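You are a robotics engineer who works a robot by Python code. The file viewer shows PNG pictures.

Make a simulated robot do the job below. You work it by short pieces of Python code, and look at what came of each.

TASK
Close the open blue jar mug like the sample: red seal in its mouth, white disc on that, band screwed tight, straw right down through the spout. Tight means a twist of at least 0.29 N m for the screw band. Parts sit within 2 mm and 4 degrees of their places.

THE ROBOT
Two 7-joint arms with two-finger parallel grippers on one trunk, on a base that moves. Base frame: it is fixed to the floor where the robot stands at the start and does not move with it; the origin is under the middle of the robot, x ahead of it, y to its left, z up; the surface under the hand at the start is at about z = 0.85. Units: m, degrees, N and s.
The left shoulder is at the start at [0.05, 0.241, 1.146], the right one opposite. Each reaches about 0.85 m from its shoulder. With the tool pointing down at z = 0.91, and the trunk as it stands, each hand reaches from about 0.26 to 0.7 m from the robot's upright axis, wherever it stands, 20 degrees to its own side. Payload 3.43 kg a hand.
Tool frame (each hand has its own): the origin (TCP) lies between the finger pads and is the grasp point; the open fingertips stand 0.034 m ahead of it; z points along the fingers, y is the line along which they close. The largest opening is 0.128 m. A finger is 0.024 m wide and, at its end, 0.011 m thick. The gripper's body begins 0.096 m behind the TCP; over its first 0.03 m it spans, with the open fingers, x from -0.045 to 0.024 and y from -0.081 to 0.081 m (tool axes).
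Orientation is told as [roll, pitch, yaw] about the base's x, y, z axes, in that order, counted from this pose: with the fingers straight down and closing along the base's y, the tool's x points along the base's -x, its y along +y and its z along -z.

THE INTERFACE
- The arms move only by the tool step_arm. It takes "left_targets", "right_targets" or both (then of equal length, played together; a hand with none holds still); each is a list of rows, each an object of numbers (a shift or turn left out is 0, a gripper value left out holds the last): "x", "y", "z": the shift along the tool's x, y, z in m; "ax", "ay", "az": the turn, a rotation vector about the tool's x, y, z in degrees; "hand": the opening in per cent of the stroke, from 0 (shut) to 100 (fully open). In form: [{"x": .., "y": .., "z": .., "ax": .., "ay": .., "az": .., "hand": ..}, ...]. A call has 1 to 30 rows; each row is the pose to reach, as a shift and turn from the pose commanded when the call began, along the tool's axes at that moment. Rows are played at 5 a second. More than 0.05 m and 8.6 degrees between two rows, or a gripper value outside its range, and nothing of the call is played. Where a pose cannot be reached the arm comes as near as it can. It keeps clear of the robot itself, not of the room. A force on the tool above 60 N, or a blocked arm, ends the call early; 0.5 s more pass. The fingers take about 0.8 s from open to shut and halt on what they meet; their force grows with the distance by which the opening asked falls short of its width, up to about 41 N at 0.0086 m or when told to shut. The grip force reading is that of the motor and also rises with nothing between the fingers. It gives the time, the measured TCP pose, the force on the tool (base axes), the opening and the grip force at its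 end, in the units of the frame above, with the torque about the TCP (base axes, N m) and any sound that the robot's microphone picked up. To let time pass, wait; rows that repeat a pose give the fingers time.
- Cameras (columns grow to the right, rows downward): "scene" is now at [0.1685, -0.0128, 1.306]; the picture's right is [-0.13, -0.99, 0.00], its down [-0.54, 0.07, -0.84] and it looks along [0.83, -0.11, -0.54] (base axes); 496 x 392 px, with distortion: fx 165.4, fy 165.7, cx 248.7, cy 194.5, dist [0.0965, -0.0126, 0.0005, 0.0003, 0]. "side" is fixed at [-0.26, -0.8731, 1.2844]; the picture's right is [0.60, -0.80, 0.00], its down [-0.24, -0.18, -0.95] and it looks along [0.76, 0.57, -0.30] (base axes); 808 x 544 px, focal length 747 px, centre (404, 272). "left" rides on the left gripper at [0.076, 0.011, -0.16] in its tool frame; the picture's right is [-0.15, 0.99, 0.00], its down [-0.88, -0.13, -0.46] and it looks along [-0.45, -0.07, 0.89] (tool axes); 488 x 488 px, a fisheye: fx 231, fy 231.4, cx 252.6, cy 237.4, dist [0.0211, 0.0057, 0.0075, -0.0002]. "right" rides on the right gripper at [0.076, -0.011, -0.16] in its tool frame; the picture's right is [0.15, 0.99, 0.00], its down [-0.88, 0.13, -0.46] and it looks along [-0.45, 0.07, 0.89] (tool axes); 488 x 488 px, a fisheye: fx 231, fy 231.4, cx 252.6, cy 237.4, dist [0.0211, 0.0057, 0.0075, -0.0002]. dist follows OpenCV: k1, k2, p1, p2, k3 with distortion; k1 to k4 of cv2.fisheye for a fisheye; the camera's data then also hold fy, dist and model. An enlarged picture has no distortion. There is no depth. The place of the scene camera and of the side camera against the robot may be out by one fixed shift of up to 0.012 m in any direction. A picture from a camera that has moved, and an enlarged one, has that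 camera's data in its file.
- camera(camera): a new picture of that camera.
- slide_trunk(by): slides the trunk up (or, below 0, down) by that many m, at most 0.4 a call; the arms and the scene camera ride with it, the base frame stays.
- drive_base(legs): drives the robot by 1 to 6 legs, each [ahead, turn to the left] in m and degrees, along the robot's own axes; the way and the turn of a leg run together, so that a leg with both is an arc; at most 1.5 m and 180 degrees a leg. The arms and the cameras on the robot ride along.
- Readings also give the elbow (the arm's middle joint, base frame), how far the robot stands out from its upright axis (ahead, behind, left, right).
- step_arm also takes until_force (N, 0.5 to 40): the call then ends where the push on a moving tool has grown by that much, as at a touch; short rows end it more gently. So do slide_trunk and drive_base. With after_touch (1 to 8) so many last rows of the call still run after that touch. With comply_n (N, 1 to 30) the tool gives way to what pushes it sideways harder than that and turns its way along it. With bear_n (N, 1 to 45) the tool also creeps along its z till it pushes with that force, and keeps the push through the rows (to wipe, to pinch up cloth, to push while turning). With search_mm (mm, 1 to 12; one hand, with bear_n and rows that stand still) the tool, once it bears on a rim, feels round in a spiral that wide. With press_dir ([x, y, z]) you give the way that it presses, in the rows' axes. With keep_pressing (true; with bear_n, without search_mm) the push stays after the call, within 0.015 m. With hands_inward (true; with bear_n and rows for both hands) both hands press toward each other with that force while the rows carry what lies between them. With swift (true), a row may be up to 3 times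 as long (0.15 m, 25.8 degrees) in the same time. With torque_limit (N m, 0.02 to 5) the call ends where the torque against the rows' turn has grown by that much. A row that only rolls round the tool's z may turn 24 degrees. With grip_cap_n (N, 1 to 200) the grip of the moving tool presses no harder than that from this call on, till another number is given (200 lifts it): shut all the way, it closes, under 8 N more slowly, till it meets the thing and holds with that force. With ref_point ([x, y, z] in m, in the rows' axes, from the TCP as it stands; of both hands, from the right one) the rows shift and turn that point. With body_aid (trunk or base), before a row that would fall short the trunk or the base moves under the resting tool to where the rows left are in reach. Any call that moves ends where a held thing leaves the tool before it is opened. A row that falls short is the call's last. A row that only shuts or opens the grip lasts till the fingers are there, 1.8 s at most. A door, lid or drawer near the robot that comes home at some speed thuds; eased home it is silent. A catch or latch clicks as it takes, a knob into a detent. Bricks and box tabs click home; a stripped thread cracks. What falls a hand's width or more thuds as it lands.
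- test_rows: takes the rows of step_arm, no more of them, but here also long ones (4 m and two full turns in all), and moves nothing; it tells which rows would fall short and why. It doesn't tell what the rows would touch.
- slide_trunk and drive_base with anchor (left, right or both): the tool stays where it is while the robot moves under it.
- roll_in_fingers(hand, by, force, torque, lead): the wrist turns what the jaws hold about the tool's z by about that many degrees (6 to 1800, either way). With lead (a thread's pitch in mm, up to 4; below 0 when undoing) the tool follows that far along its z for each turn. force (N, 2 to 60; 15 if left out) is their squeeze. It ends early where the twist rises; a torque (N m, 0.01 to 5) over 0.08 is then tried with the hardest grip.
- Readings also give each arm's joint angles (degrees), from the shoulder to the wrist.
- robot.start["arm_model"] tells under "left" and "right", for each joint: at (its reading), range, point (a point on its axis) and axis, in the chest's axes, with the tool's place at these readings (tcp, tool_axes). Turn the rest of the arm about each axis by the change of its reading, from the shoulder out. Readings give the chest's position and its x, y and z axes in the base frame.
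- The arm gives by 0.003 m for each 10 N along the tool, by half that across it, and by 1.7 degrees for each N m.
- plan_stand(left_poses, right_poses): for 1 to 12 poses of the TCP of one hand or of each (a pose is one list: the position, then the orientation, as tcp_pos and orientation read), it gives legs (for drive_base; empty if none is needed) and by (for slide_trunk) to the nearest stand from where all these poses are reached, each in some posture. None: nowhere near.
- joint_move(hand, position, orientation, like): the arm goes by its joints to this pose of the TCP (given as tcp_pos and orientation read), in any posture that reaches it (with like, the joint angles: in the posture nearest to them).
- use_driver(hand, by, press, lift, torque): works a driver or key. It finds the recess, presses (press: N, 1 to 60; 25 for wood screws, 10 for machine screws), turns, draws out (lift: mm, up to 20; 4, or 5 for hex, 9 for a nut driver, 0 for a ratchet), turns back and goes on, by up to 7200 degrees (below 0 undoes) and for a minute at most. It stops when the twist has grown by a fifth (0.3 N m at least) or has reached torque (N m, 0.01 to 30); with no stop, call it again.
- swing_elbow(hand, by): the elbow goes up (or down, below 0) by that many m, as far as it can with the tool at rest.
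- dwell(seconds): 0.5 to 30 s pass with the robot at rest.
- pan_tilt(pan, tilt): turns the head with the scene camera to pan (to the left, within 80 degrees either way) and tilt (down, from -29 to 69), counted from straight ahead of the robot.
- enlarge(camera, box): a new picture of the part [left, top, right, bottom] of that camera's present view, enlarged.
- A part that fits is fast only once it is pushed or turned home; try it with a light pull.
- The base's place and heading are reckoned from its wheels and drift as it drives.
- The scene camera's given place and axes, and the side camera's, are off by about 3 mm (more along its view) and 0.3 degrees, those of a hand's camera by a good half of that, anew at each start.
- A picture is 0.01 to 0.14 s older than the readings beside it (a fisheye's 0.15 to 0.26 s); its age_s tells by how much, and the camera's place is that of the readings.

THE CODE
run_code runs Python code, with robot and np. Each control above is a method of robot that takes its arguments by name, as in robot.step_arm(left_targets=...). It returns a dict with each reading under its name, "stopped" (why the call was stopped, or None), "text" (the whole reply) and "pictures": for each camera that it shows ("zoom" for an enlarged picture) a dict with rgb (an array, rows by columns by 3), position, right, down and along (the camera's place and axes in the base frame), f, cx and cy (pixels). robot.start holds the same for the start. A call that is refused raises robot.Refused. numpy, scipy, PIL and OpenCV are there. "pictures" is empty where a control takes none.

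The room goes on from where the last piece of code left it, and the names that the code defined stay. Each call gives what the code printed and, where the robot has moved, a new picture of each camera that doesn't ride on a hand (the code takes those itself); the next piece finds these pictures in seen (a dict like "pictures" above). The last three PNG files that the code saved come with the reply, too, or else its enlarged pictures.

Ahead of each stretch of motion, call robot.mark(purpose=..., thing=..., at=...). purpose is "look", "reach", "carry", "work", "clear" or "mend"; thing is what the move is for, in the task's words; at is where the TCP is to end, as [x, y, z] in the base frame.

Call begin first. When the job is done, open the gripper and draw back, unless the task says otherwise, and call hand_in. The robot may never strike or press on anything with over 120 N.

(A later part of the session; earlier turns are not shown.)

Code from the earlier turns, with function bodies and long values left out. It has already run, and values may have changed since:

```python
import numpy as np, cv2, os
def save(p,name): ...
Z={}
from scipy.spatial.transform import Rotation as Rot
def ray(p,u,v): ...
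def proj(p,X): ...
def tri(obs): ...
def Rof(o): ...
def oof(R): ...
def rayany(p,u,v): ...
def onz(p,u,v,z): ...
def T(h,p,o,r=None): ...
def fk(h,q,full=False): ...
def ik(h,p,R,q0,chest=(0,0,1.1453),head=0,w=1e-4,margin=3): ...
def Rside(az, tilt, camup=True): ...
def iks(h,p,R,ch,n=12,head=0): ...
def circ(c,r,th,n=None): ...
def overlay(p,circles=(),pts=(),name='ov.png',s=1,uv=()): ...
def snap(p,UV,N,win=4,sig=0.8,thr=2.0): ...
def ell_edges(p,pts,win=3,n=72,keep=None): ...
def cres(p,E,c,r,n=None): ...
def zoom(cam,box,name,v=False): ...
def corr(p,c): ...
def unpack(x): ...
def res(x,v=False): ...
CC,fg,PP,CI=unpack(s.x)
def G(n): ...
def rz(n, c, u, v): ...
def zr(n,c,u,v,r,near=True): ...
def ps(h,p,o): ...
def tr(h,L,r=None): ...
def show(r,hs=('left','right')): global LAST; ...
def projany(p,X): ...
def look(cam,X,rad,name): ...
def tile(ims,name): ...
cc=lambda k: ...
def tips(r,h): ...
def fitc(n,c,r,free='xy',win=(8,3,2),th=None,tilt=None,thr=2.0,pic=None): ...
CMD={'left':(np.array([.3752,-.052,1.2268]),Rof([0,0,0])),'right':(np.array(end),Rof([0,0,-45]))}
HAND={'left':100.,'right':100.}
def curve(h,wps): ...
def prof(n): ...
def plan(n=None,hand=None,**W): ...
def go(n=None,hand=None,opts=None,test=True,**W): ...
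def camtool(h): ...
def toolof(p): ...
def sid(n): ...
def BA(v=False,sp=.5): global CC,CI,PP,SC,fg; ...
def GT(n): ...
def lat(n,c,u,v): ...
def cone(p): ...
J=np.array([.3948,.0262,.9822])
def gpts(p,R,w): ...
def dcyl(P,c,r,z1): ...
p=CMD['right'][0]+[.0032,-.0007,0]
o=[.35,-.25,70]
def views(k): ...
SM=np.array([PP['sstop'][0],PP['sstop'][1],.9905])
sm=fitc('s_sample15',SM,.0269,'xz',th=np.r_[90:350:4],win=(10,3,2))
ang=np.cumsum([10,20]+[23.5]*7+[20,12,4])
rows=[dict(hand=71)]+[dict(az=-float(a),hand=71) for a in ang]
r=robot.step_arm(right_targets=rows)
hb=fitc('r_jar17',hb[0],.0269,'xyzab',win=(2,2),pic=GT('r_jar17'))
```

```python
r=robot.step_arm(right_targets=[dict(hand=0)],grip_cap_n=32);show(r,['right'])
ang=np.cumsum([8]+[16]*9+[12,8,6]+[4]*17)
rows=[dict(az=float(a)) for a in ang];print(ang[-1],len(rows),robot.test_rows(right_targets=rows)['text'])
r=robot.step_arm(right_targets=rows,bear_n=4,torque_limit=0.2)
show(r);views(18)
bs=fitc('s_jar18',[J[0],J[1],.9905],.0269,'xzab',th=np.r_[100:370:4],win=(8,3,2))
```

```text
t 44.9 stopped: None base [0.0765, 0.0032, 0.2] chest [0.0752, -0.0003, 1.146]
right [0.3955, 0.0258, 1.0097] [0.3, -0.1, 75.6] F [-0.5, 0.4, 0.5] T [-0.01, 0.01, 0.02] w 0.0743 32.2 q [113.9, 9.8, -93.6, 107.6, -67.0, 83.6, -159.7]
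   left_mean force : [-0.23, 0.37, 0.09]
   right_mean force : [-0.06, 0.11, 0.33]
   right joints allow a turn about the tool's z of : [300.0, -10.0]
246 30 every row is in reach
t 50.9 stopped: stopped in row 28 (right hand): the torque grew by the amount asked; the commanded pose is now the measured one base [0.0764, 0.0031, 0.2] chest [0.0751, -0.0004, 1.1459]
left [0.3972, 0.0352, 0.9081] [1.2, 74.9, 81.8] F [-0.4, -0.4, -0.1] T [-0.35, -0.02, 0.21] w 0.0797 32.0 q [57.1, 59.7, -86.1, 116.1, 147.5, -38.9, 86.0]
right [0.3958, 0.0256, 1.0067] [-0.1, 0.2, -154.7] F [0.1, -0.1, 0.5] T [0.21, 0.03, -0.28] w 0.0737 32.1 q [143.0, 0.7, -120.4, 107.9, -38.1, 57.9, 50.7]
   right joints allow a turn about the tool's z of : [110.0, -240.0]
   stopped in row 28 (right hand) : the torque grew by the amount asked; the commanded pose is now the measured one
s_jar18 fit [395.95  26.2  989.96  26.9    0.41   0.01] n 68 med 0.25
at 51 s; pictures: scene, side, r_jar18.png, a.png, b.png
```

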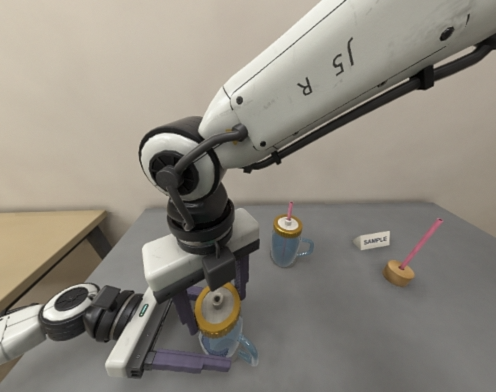

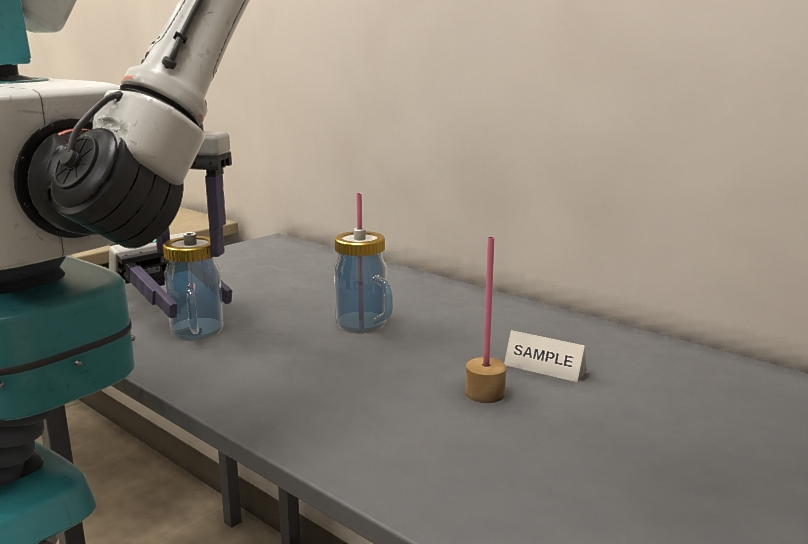

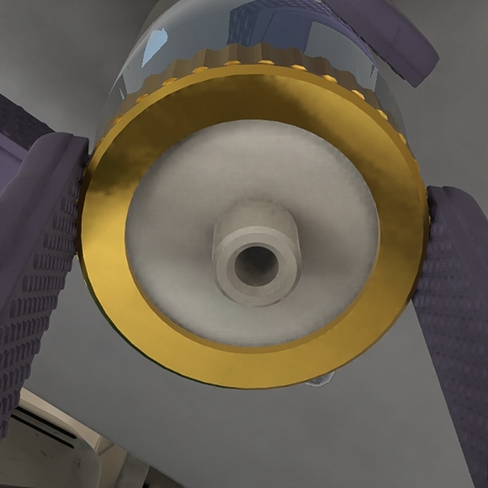

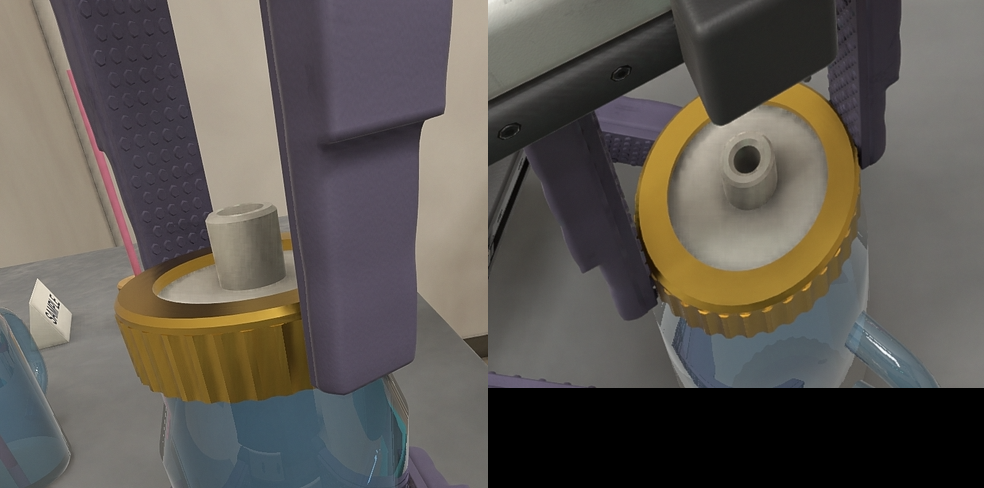

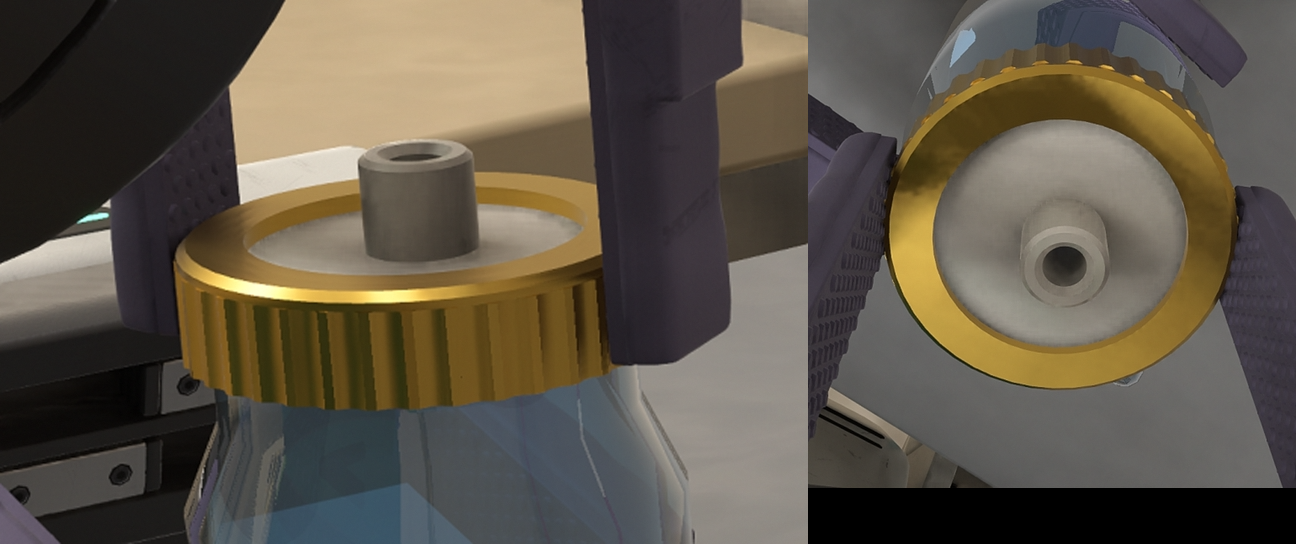

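```python
r=robot.step_arm(right_targets=[dict(az=a) for a in (1.,2.,3.,4.)]);show(r)
```

```text
t 52.0 stopped: None base [0.0765, 0.0032, 0.2] chest [0.0753, -0.0003, 1.146]
left [0.3973, 0.0353, 0.908] [0.9, 74.9, 80.1] F [1.2, 0.3, -0.4] T [0.07, -0.08, -0.48] w 0.0797 32.1 q [57.4, 59.0, -86.0, 115.0, 147.6, -40.7, 85.7]
right [0.3956, 0.0259, 1.0067] [0.0, 0.1, -157.1] F [-0.7, -0.4, -0.4] T [-0.09, 0.03, 0.55] w 0.0737 32.4 q [143.5, 0.3, -120.8, 107.9, -37.6, 57.6, 52.7]
   right joints allow a turn about the tool's z of : [110.0, -250.0]
at 52 s; pictures: scene, side
```

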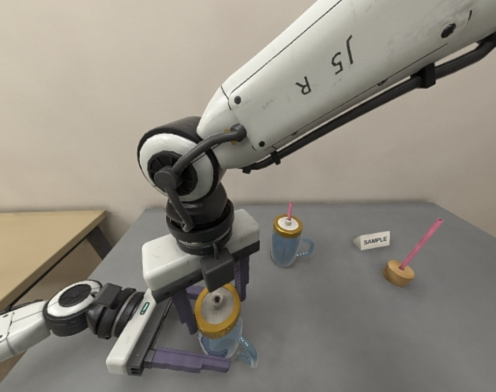

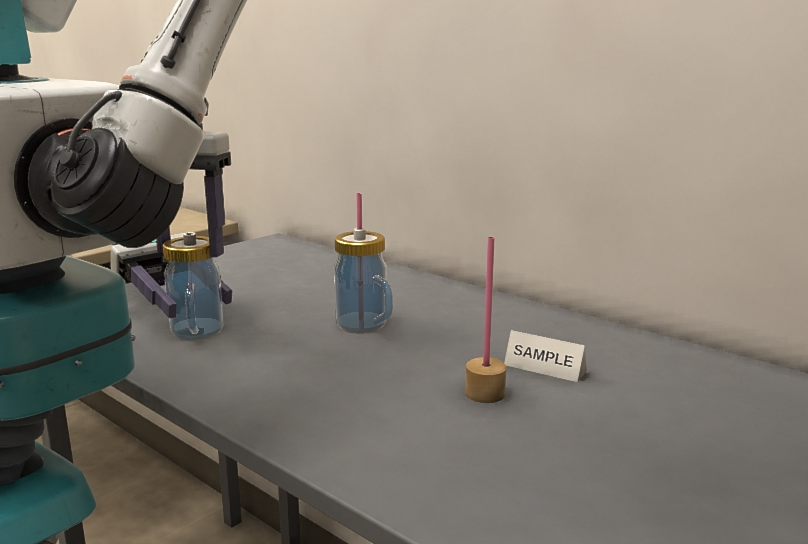

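```python
robot.mark(purpose='clear',thing='screw band',at=[0.396,0.02,1.055])
r=robot.step_arm(right_targets=[dict(hand=71)]);show(r);HAND['right']=71
CMD['right']=(np.array(r['right_tcp_pos']),Rof(r['right_orientation']))
views(19);bs=fitc('s_jar19',[J[0],J[1],.9902],.0269,'xzab',th=np.r_[100:370:4],win=(8,3,2))
st=PP['stop'];o=[0,0,-158]
robot.mark(purpose='reach',thing='straw',at=[float(st[0]),float(st[1]),1.045])
r=go(right=[([.396,.018,1.056],o),([.415,-.10,1.10],o),([.472,-.39,1.125],o),([st[0],st[1]+.002,1.103],o),([st[0],st[1],1.08],o)],hand={'right':lambda s:71-43*np.clip((s-.2)/.5,0,1)})
look('right',[st[0],st[1],1.0],.05,'r_straw20');look('side',[st[0],st[1],1.05],.045,'s_straw20');look('scene',[st[0],st[1],1.05],.045,'c_straw20');
```

```text
t 52.8 stopped: None base [0.0765, 0.0031, 0.2] chest [0.0752, -0.0004, 1.146]
left [0.3972, 0.0352, 0.9079] [1.2, 75.0, 81.2] F [-0.2, -0.1, -0.3] T [-0.13, -0.01, -0.01] w 0.0797 32.2 q [57.0, 59.5, -86.0, 115.7, 147.7, -39.6, 85.6]
right [0.3987, 0.0274, 1.0072] [-0.1, 0.1, -158.0] F [0.1, -1.0, 0.3] T [0.0, -0.01, -0.06] w 0.0912 0.1 q [143.5, 0.2, -121.0, 107.7, -37.3, 57.6, 53.3]
   left_mean force : [0.82, -0.21, 0.07]
   right_mean force : [-0.46, 0.01, 0.15]
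   right joints allow a turn about the tool's z of : [110.0, -250.0]
s_jar19 fit [395.59  26.2  989.93  26.9    0.24  -0.05] n 68 med 0.23
rows 15
t 56.2 stopped: None base [0.0765, 0.0032, 0.2] chest [0.0752, -0.0003, 1.1457]
right [0.4784, -0.437, 1.0782] [0.0, -0.1, -157.8] F [0.0, -0.2, 0.1] T [0.05, 0.0, 0.0] w 0.0361 0.0 q [146.3, 70.1, -128.7, 96.1, -71.4, 103.5, -0.1]
   right joints allow a turn about the tool's z of : [170.0, -170.0]
at 56 s; pictures: scene, side, r_straw20.png, s_straw20.png, c_straw20.png
```

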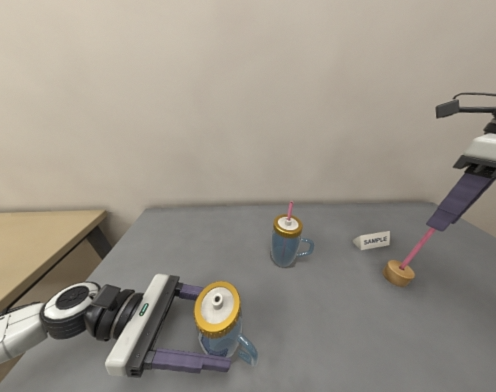

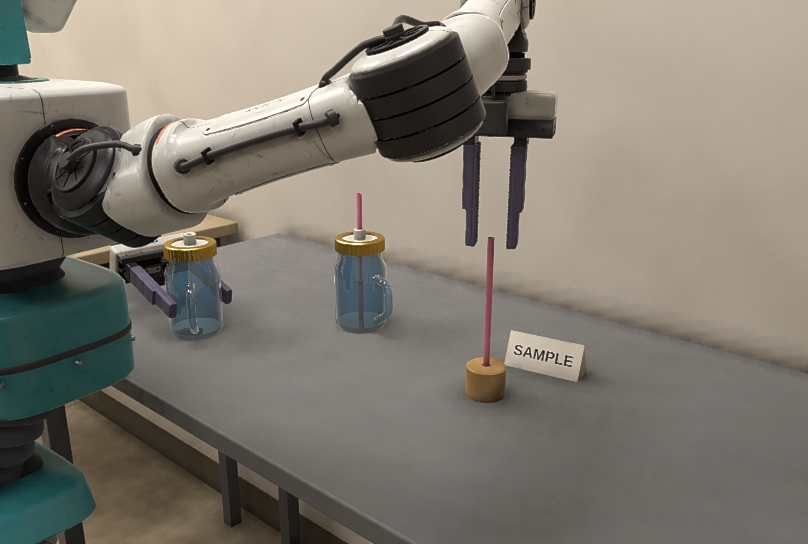

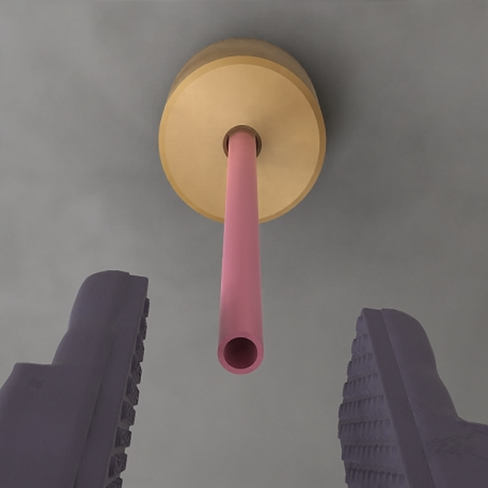

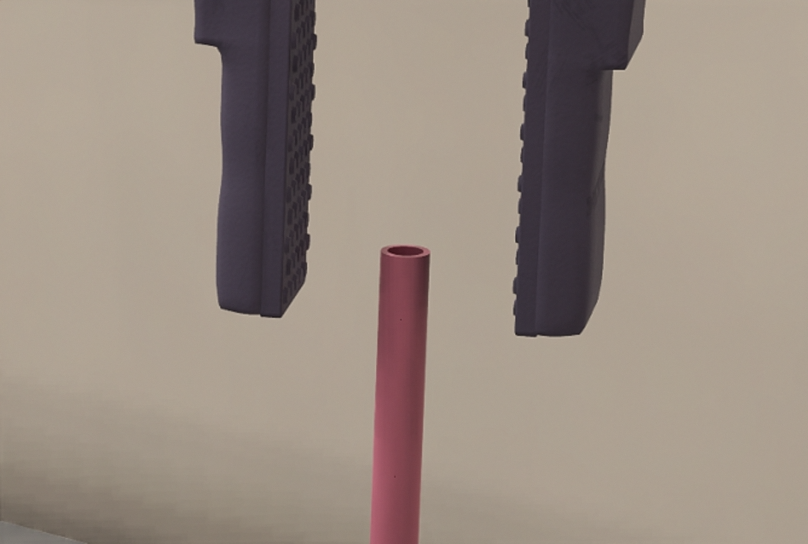

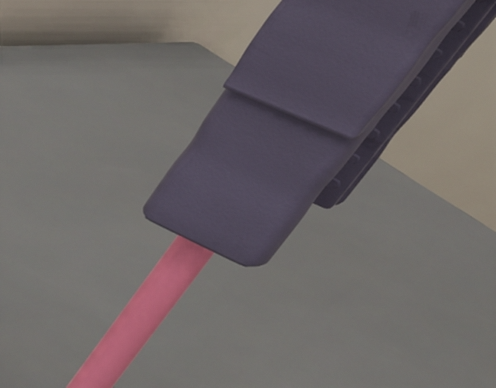

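```python
t=onz(GT('r_straw20'),240.5,353,.0238);hl=onz(GT('r_straw20'),242,144,.0238+.164);print(t,hl,toolof(Z['r_straw20'])[0])
d=CMD['right'][1]@np.array([t[0]*.9+hl[0]*.1,t[1]*.9+hl[1]*.1,.031])
r=go(n=4,right=[(CMD['right'][0]+d,None)],hand={'right':16})
look('right',[st[0],st[1],1.0],.05,'r_straw21');look('side',[st[0],st[1],1.03],.045,'s_straw21');
```

```text
[ 0.0043 -0.0018  0.0238] [ 0.0045 -0.0014  0.1878] [ 0.4774 -0.4359  1.0786]
rows 4
t 57.2 stopped: None base [0.0765, 0.0032, 0.2] chest [0.0753, -0.0003, 1.1457]
right [0.4842, -0.4332, 1.0484] [-0.3, -0.1, -157.9] F [-0.2, 0.7, -0.2] T [0.01, 0.0, 0.05] w 0.0201 0.1 q [142.9, 71.5, -129.3, 98.3, -73.1, 99.5, 0.6]
   right joints allow a turn about the tool's z of : [170.0, -170.0]
at 57 s; pictures: scene, side, r_straw21.png, s_straw21.png
```

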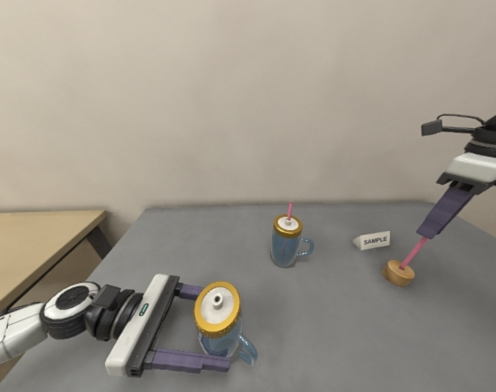

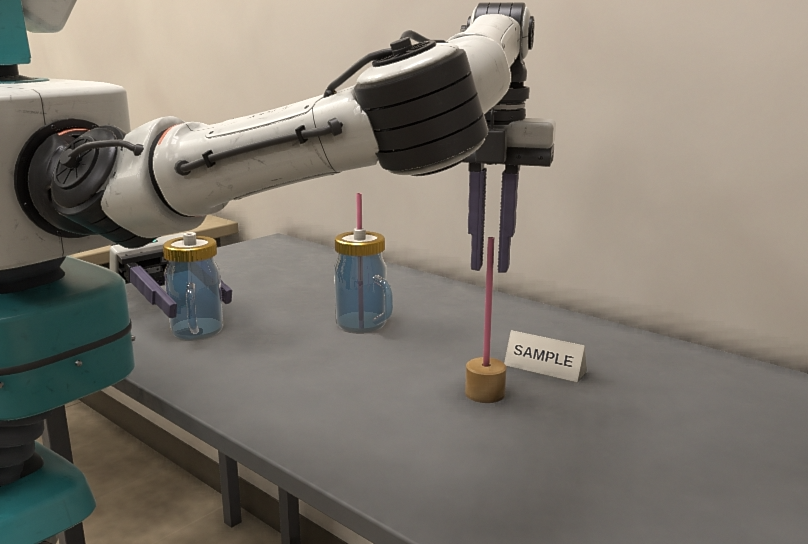

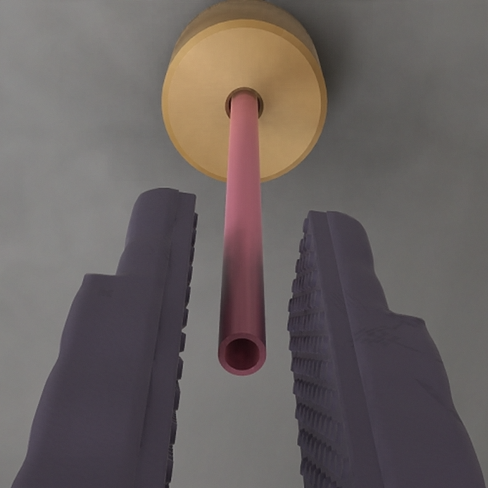

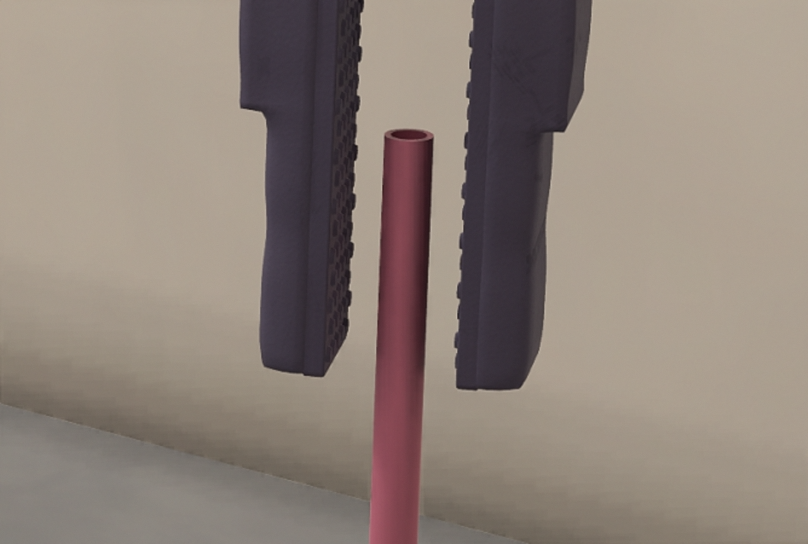

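```python
r=robot.step_arm(right_targets=[dict(hand=0)],grip_cap_n=14);show(r,['right']);HAND['right']=0
SP=np.array([.396,.0262,1.0032])
look('right',[st[0],st[1],1.0],.05,'r_straw22')
for c,k in(('left','l'),('scene','c'),('side','s')): look(c,SP,.03,k+'_sp22')
a=[fitc('l_sp22',SP,.006,'xz',win=(6,3,2)),fitc('c_sp22',SP,.006,'xy',win=(5,3,2)),fitc('s_sp22',SP,.006,'xz',win=(4,3,2))]
tile([overlay(G(k+'_sp22'),[f[:2]],name=None) for k,f in zip('lcs',a)],'a.png');save(Z['r_straw22'],'b.png')
```

```text
t 58.6 stopped: None base [0.0765, 0.0032, 0.2] chest [0.0752, -0.0003, 1.1457]
right [0.4843, -0.4332, 1.0483] [-0.2, -0.1, -158.0] F [1.5, -0.6, -0.3] T [-0.05, 0.01, 0.02] w 0.0067 32.1 q [142.9, 71.5, -129.3, 98.3, -73.2, 99.5, 0.7]
   left_mean force : [0.12, 0.62, -0.1]
   right_mean force : [-0.08, 0.0, 0.0]
   right joints allow a turn about the tool's z of : [170.0, -170.0]
l_sp22 fit [ 396.67   26.2  1003.8     6.      0.      0.  ] n 63 med 0.29
c_sp22 fit [ 396.3    26.01 1003.2     6.      0.      0.  ] n 90 med 0.22
s_sp22 fit [ 396.77   26.2  1002.9     6.      0.      0.  ] n 82 med 0.27
at 59 s; pictures: scene, side, s_sp22.png, a.png, b.png
```

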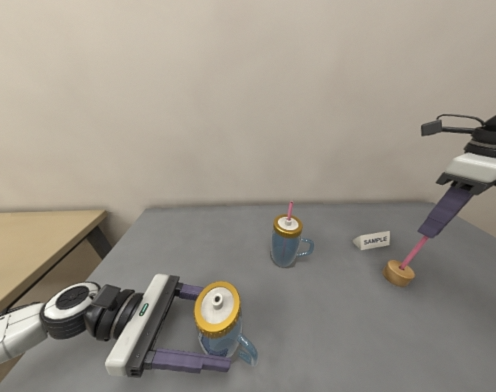

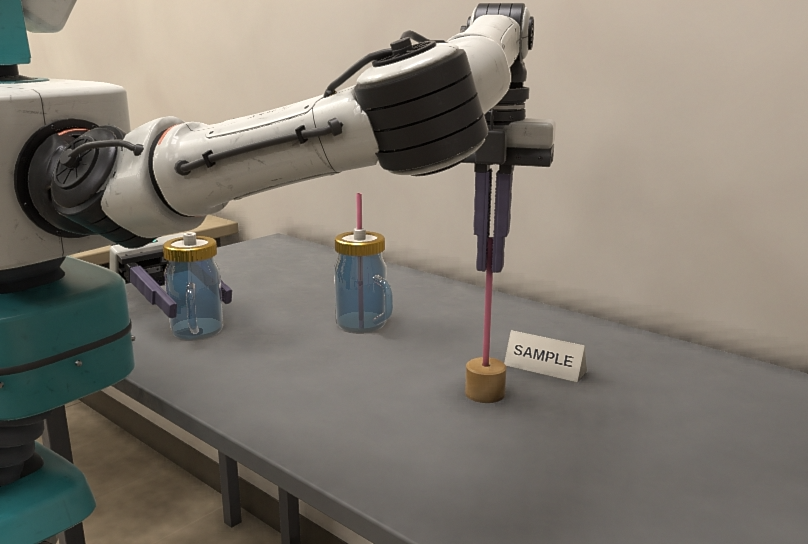

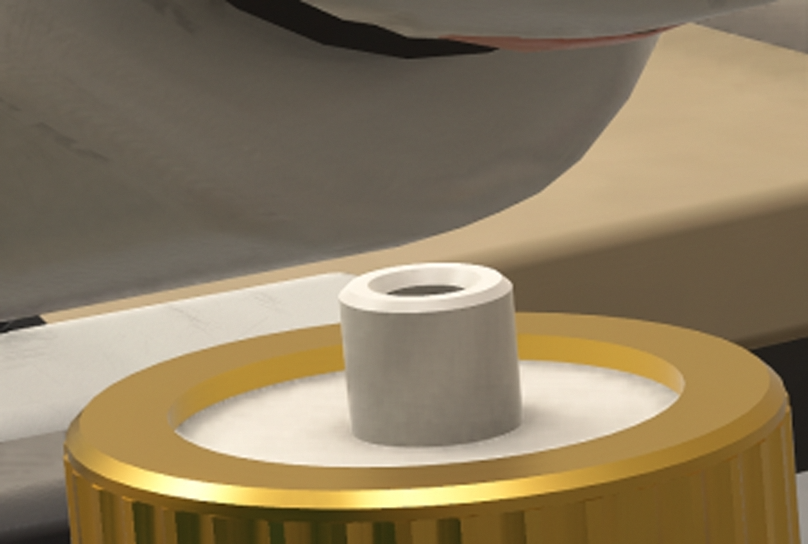

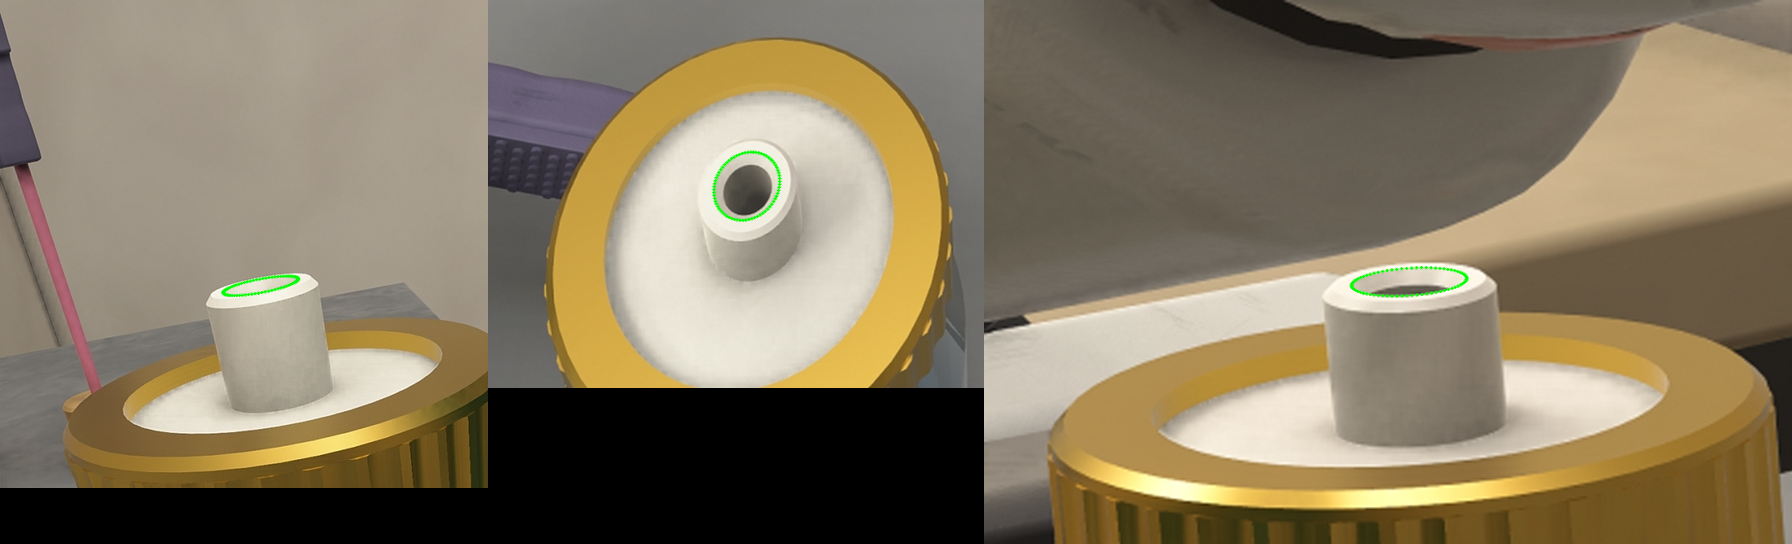

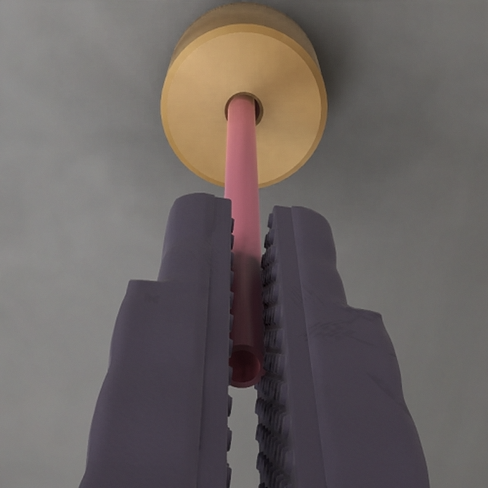

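```python
SP=np.array([.3966,.0260,1.0032]);p=CMD['right'][0]
robot.mark(purpose='carry',thing='straw',at=[float(SP[0]),float(SP[1]),1.051])
r=go(n=18,right=[(p+[0,0,.048],None),([.468,-.36,1.165],None),([.415,-.08,1.218],None),([SP[0]+.0012,SP[1]+.001,1.212],None)]);print(r['right_elbow'])
for c,k,rad in(('left','l',.04),('scene','c',.04),('side','s',.04),('right','r',.04)): look(c,SP+[0,0,.015],rad,k+'_sp23')
tile([Z[f'{n}_sp23']['rgb'] for n in 'lc'],'a.png');tile([Z[f'{n}_sp23']['rgb'] for n in 'sr'],'b.png')
```

```text
rows 18
t 62.7 stopped: None base [0.0765, 0.0031, 0.2] chest [0.0752, -0.0004, 1.1459]
right [0.3965, 0.0256, 1.2106] [-0.1, 0.1, -157.9] F [0.4, 0.6, -0.4] T [0.0, 0.04, 0.02] w 0.0067 31.8 q [149.6, 5.9, -104.9, 82.9, -30.8, 93.4, 48.5]
   right joints allow a turn about the tool's z of : [140.0, -240.0]
[0.2898, -0.2536, 1.4133]
at 63 s; pictures: scene, side, r_sp23.png, a.png, b.png
```

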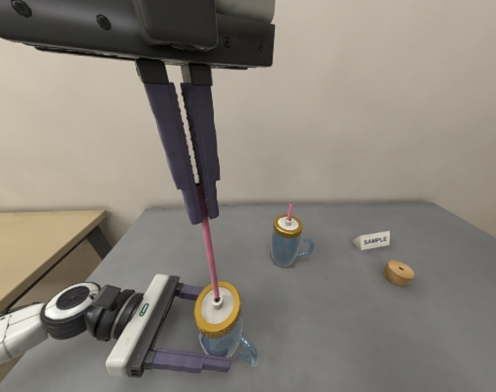

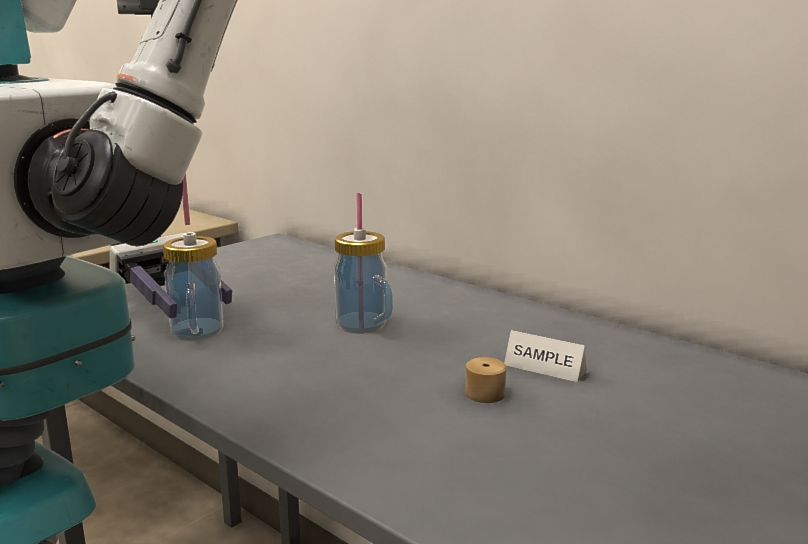

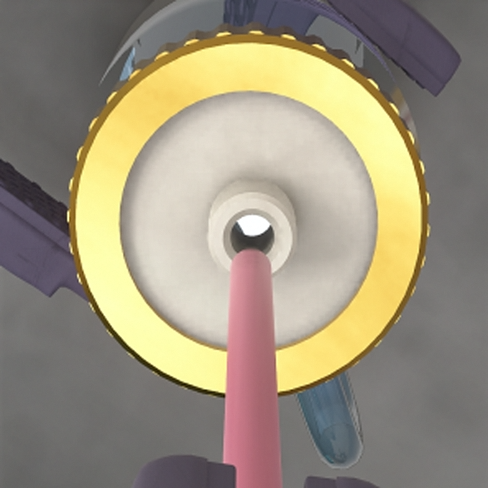

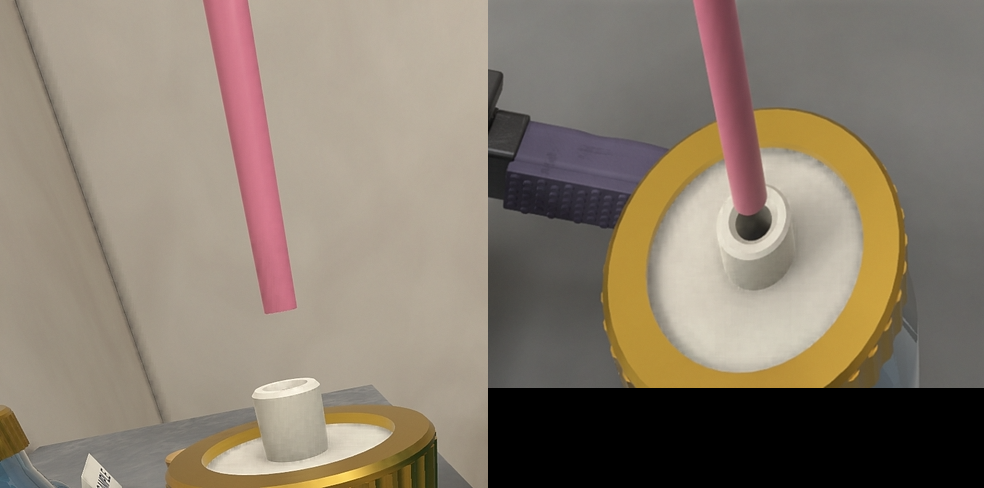

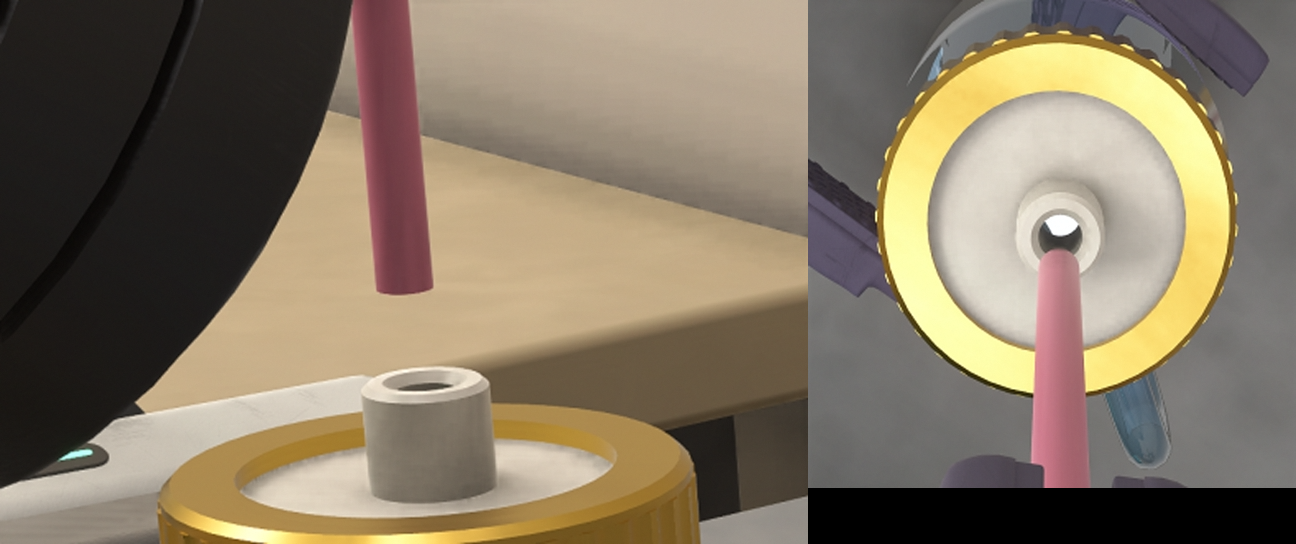

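```python
def straw_fit(k,rng_):
    A=[];b=[]
    for c,(v0,v1) in rng_.items():
        n=f'{c}_sp{k}';p=G(n);im=p['rgb'].astype(float)
        f=fitc(n,SP,.006,'xz' if c in 'ls' else 'xy',win=(4,2,2),th=None if c in 'ls' else (np.r_[90:300:4] if c=='c' else np.r_[-90:130:4]))[0]
        p=dict(p);p['position']=p['position']+(SP-f)
        m=(im[...,0]>1.3*im[...,1])&(im[...,2]>1.02*im[...,1])&(im[...,0]>60)
        for v in np.linspace(v0,v1,10).astype(int):
            u=np.nonzero(m[v])[0];u=u[abs(u-np.median(u))<45]
            o,d1=ray(p,u.min()-.5,v);_,d2=ray(p,u.max()+.5,v);d=d1+d2;d/=np.linalg.norm(d)
            e=d1[:2]/np.linalg.norm(d1[:2])+d2[:2]/np.linalg.norm(d2[:2]);e/=np.linalg.norm(e);nn=np.array([-e[1],e[0]])
            z=o[2]+d[2]*((SP[:2]-o[:2])@e)/(d[:2]@e)-SP[2]
            A.append(np.r_[nn,nn*z]);b.append(nn@(o[:2]-SP[:2]))
        print(c,nn,np.round(np.array(b[-10:])*1e3,2),round(z,3))
    x=np.linalg.lstsq(np.array(A),np.array(b),rcond=None)[0];print('offset mm',x[:2]*1e3,'lean deg',np.degrees(x[2:]),'res',np.std(np.array(A)@x-b)*1e3);return x
x=straw_fit(23,{'l':(10,300),'c':(10,190),'s':(10,280),'r':(450,275)})
print('tip z',rz('l_sp23',SP,280,310),rz('s_sp23',SP,404,289))
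```

```text
l_sp23 fit [ 396.34   26.   1002.87    6.      0.      0.  ] n 33 med 0.6
l [ 0.9949 -0.1005] [-2.19 -2.15 -2.1  -2.15 -2.2  -2.11 -2.17 -2.11 -2.06 -2.19] 0.018
c_sp23 fit [ 396.97   25.82 1003.2     6.      0.      0.  ] n 33 med 0.41
c [-0.209   0.9779] [-0.33 -0.3  -0.27 -0.24 -0.2  -0.17 -0.13  0.02  0.06  0.21] 0.012
s_sp23 fit [ 396.61   26.   1002.85    6.      0.      0.  ] n 90 med 0.26
s [-0.8048  0.5935] [1.73 1.75 1.77 1.72 1.75 1.77 1.65 1.67 1.76 1.71] 0.015
r_sp23 fit [ 396.62   25.94 1003.2     6.      0.      0.  ] n 48 med 0.23
r [ 0.4902 -0.8716] [-0.01 -0.08 -0.09 -0.17 -0.19 -0.36 -0.71 -0.66 -1.05 -1.19] 0.032
offset mm [-2.2127  0.0144] lean deg [-0.1132 -0.6174] res 0.14290524977721755
tip z (np.float64(0.0022), np.float64(1.0188)) (np.float64(0.0017), np.float64(1.0166))
at 63 s; pictures: none, as the robot has not moved
```

```python
Rc=Rot.from_rotvec([-.4,.11,0],degrees=True).as_matrix()@CMD['right'][1]
r=go(n=3,right=[(CMD['right'][0]+[.0022+.0004,.00015+.00135,-.011],Rc)])
for c,k,rad in(('left','l',.04),('scene','c',.04),('side','s',.04),('right','r',.04)): look(c,SP+[0,0,.015],rad,k+'_sp24')
tile([Z[f'{n}_sp24']['rgb'] for n in 'lc'],'a.png');tile([Z[f'{n}_sp24']['rgb'] for n in 'sr'],'b.png')
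x=straw_fit(24,{'l':(10,340),'c':(10,200),'s':(10,345),'r':(430,265)})
```

```text
rows 3
t 63.5 stopped: None base [0.0765, 0.0032, 0.2] chest [0.0752, -0.0003, 1.1459]
right [0.398, 0.026, 1.2021] [0.3, -0.3, -158.0] F [-0.5, -0.3, 0.1] T [-0.01, 0.03, 0.02] w 0.0067 32.1 q [148.9, 5.4, -105.3, 83.6, -31.4, 92.4, 48.8]
   right joints allow a turn about the tool's z of : [140.0, -240.0]
l_sp24 fit [ 396.69   26.   1003.72    6.      0.      0.  ] n 78 med 0.25
l [ 0.9956 -0.0938] [-1.41 -1.47 -1.41 -1.35 -1.41 -1.34 -1.38 -1.34 -1.38 -1.54] 0.009
c_sp24 fit [ 396.93   25.87 1003.2     6.      0.      0.  ] n 34 med 0.28
c [-0.205   0.9788] [-0.39 -0.33 -0.36 -0.5  -0.54 -0.37 -0.62 -0.67 -0.48 -0.37] 0.007
s_sp24 fit [ 396.6    26.   1002.87    6.      0.      0.  ] n 88 med 0.24
s [-0.8041  0.5946] [0.41 0.37 0.41 0.38 0.27 0.32 0.29 0.32 0.22 0.27] 0.005
r_sp24 fit [ 397.1    26.32 1003.2     6.      0.      0.  ] n 55 med 0.24
r [ 0.5214 -0.8533] [-0.36 -0.37 -0.3  -0.23 -0.24 -0.57 -0.75 -0.51 -0.35 -0.82] 0.023
offset mm [-1.2194 -0.8601] lean deg [-0.2233  0.1527] res 0.19390881440103327
at 63 s; pictures: scene, side, r_sp24.png, a.png, b.png
```

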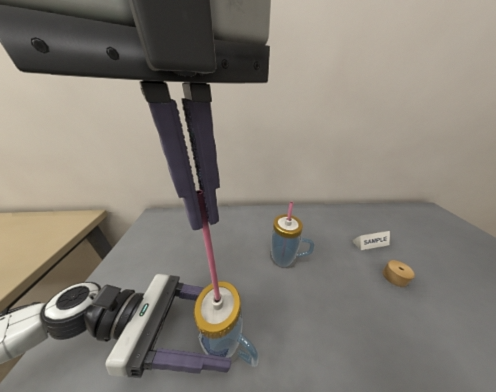

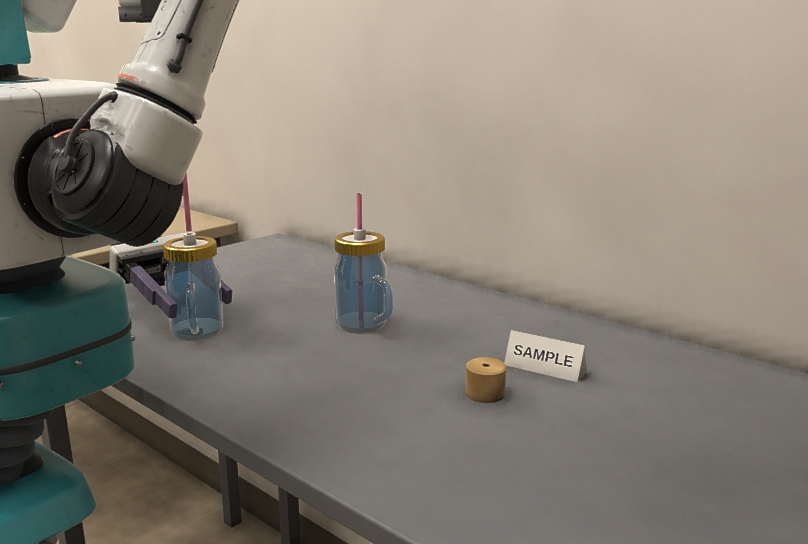

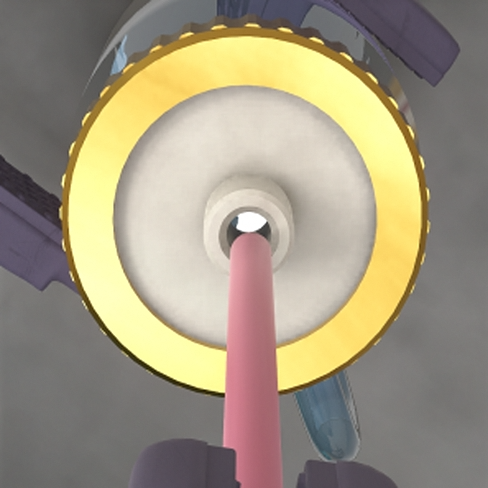

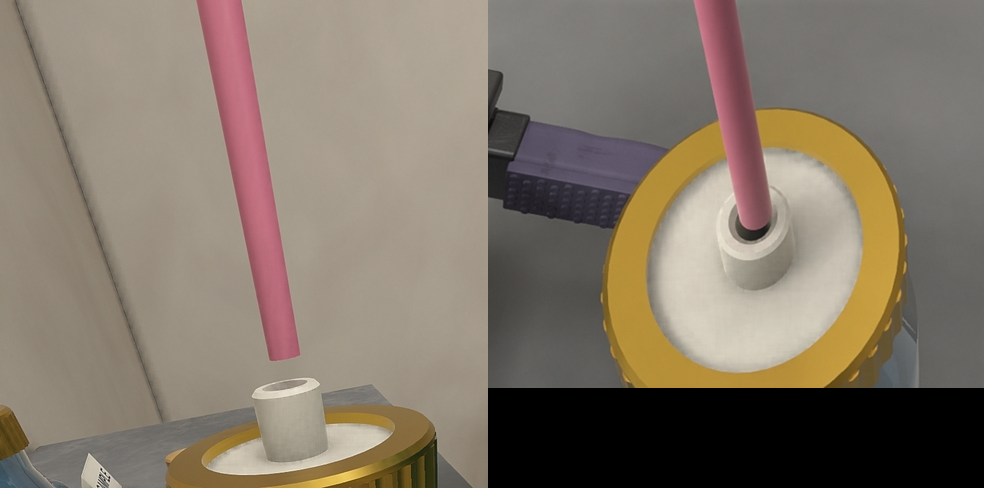

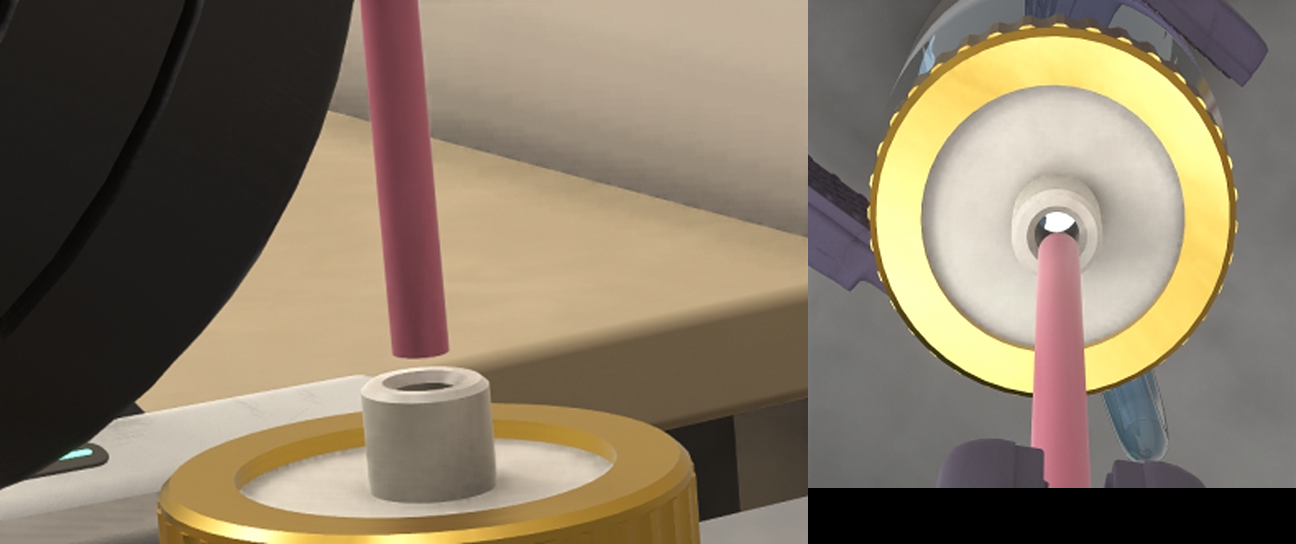

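```python
p=CMD['right'][0]+[.0012,.0008,0]
r=go(n=8,right=[(p+[0,0,-.002],None),(p+[0,0,-.032],None)],opts=dict(until_force=4));show(r,['left'])
for c,k,rad in(('left','l',.06),('scene','c',.04),('side','s',.06),('right','r',.04)): look(c,SP+[0,0,.005],rad,k+'_sp25')
tile([Z[f'{n}_sp25']['rgb'] for n in 'lc'],'a.png');tile([Z[f'{n}_sp25']['rgb'] for n in 'sr'],'b.png')
```

```text
rows 8
t 65.4 stopped: None base [0.0765, 0.0032, 0.2] chest [0.0752, -0.0003, 1.1456]
right [0.4004, 0.0273, 1.1693] [0.3, -0.3, -158.0] F [-0.3, 0.7, -0.6] T [0.03, 0.05, -0.04] w 0.0067 31.8 q [147.9, 5.8, -107.3, 88.9, -32.3, 86.9, 49.7]
   right joints allow a turn about the tool's z of : [140.0, -240.0]
t 65.4 stopped: None base [0.0765, 0.0032, 0.2] chest [0.0752, -0.0003, 1.1456]
left [0.3974, 0.0353, 0.908] [1.1, 74.9, 81.2] F [0.1, 0.6, 0.2] T [-0.09, 0.02, 0.01] w 0.0797 31.9 q [57.1, 59.5, -86.0, 115.7, 147.6, -39.6, 85.8]
   right joints allow a turn about the tool's z of : [140.0, -240.0]
at 65 s; pictures: scene, side, r_sp25.png, a.png, b.png
```

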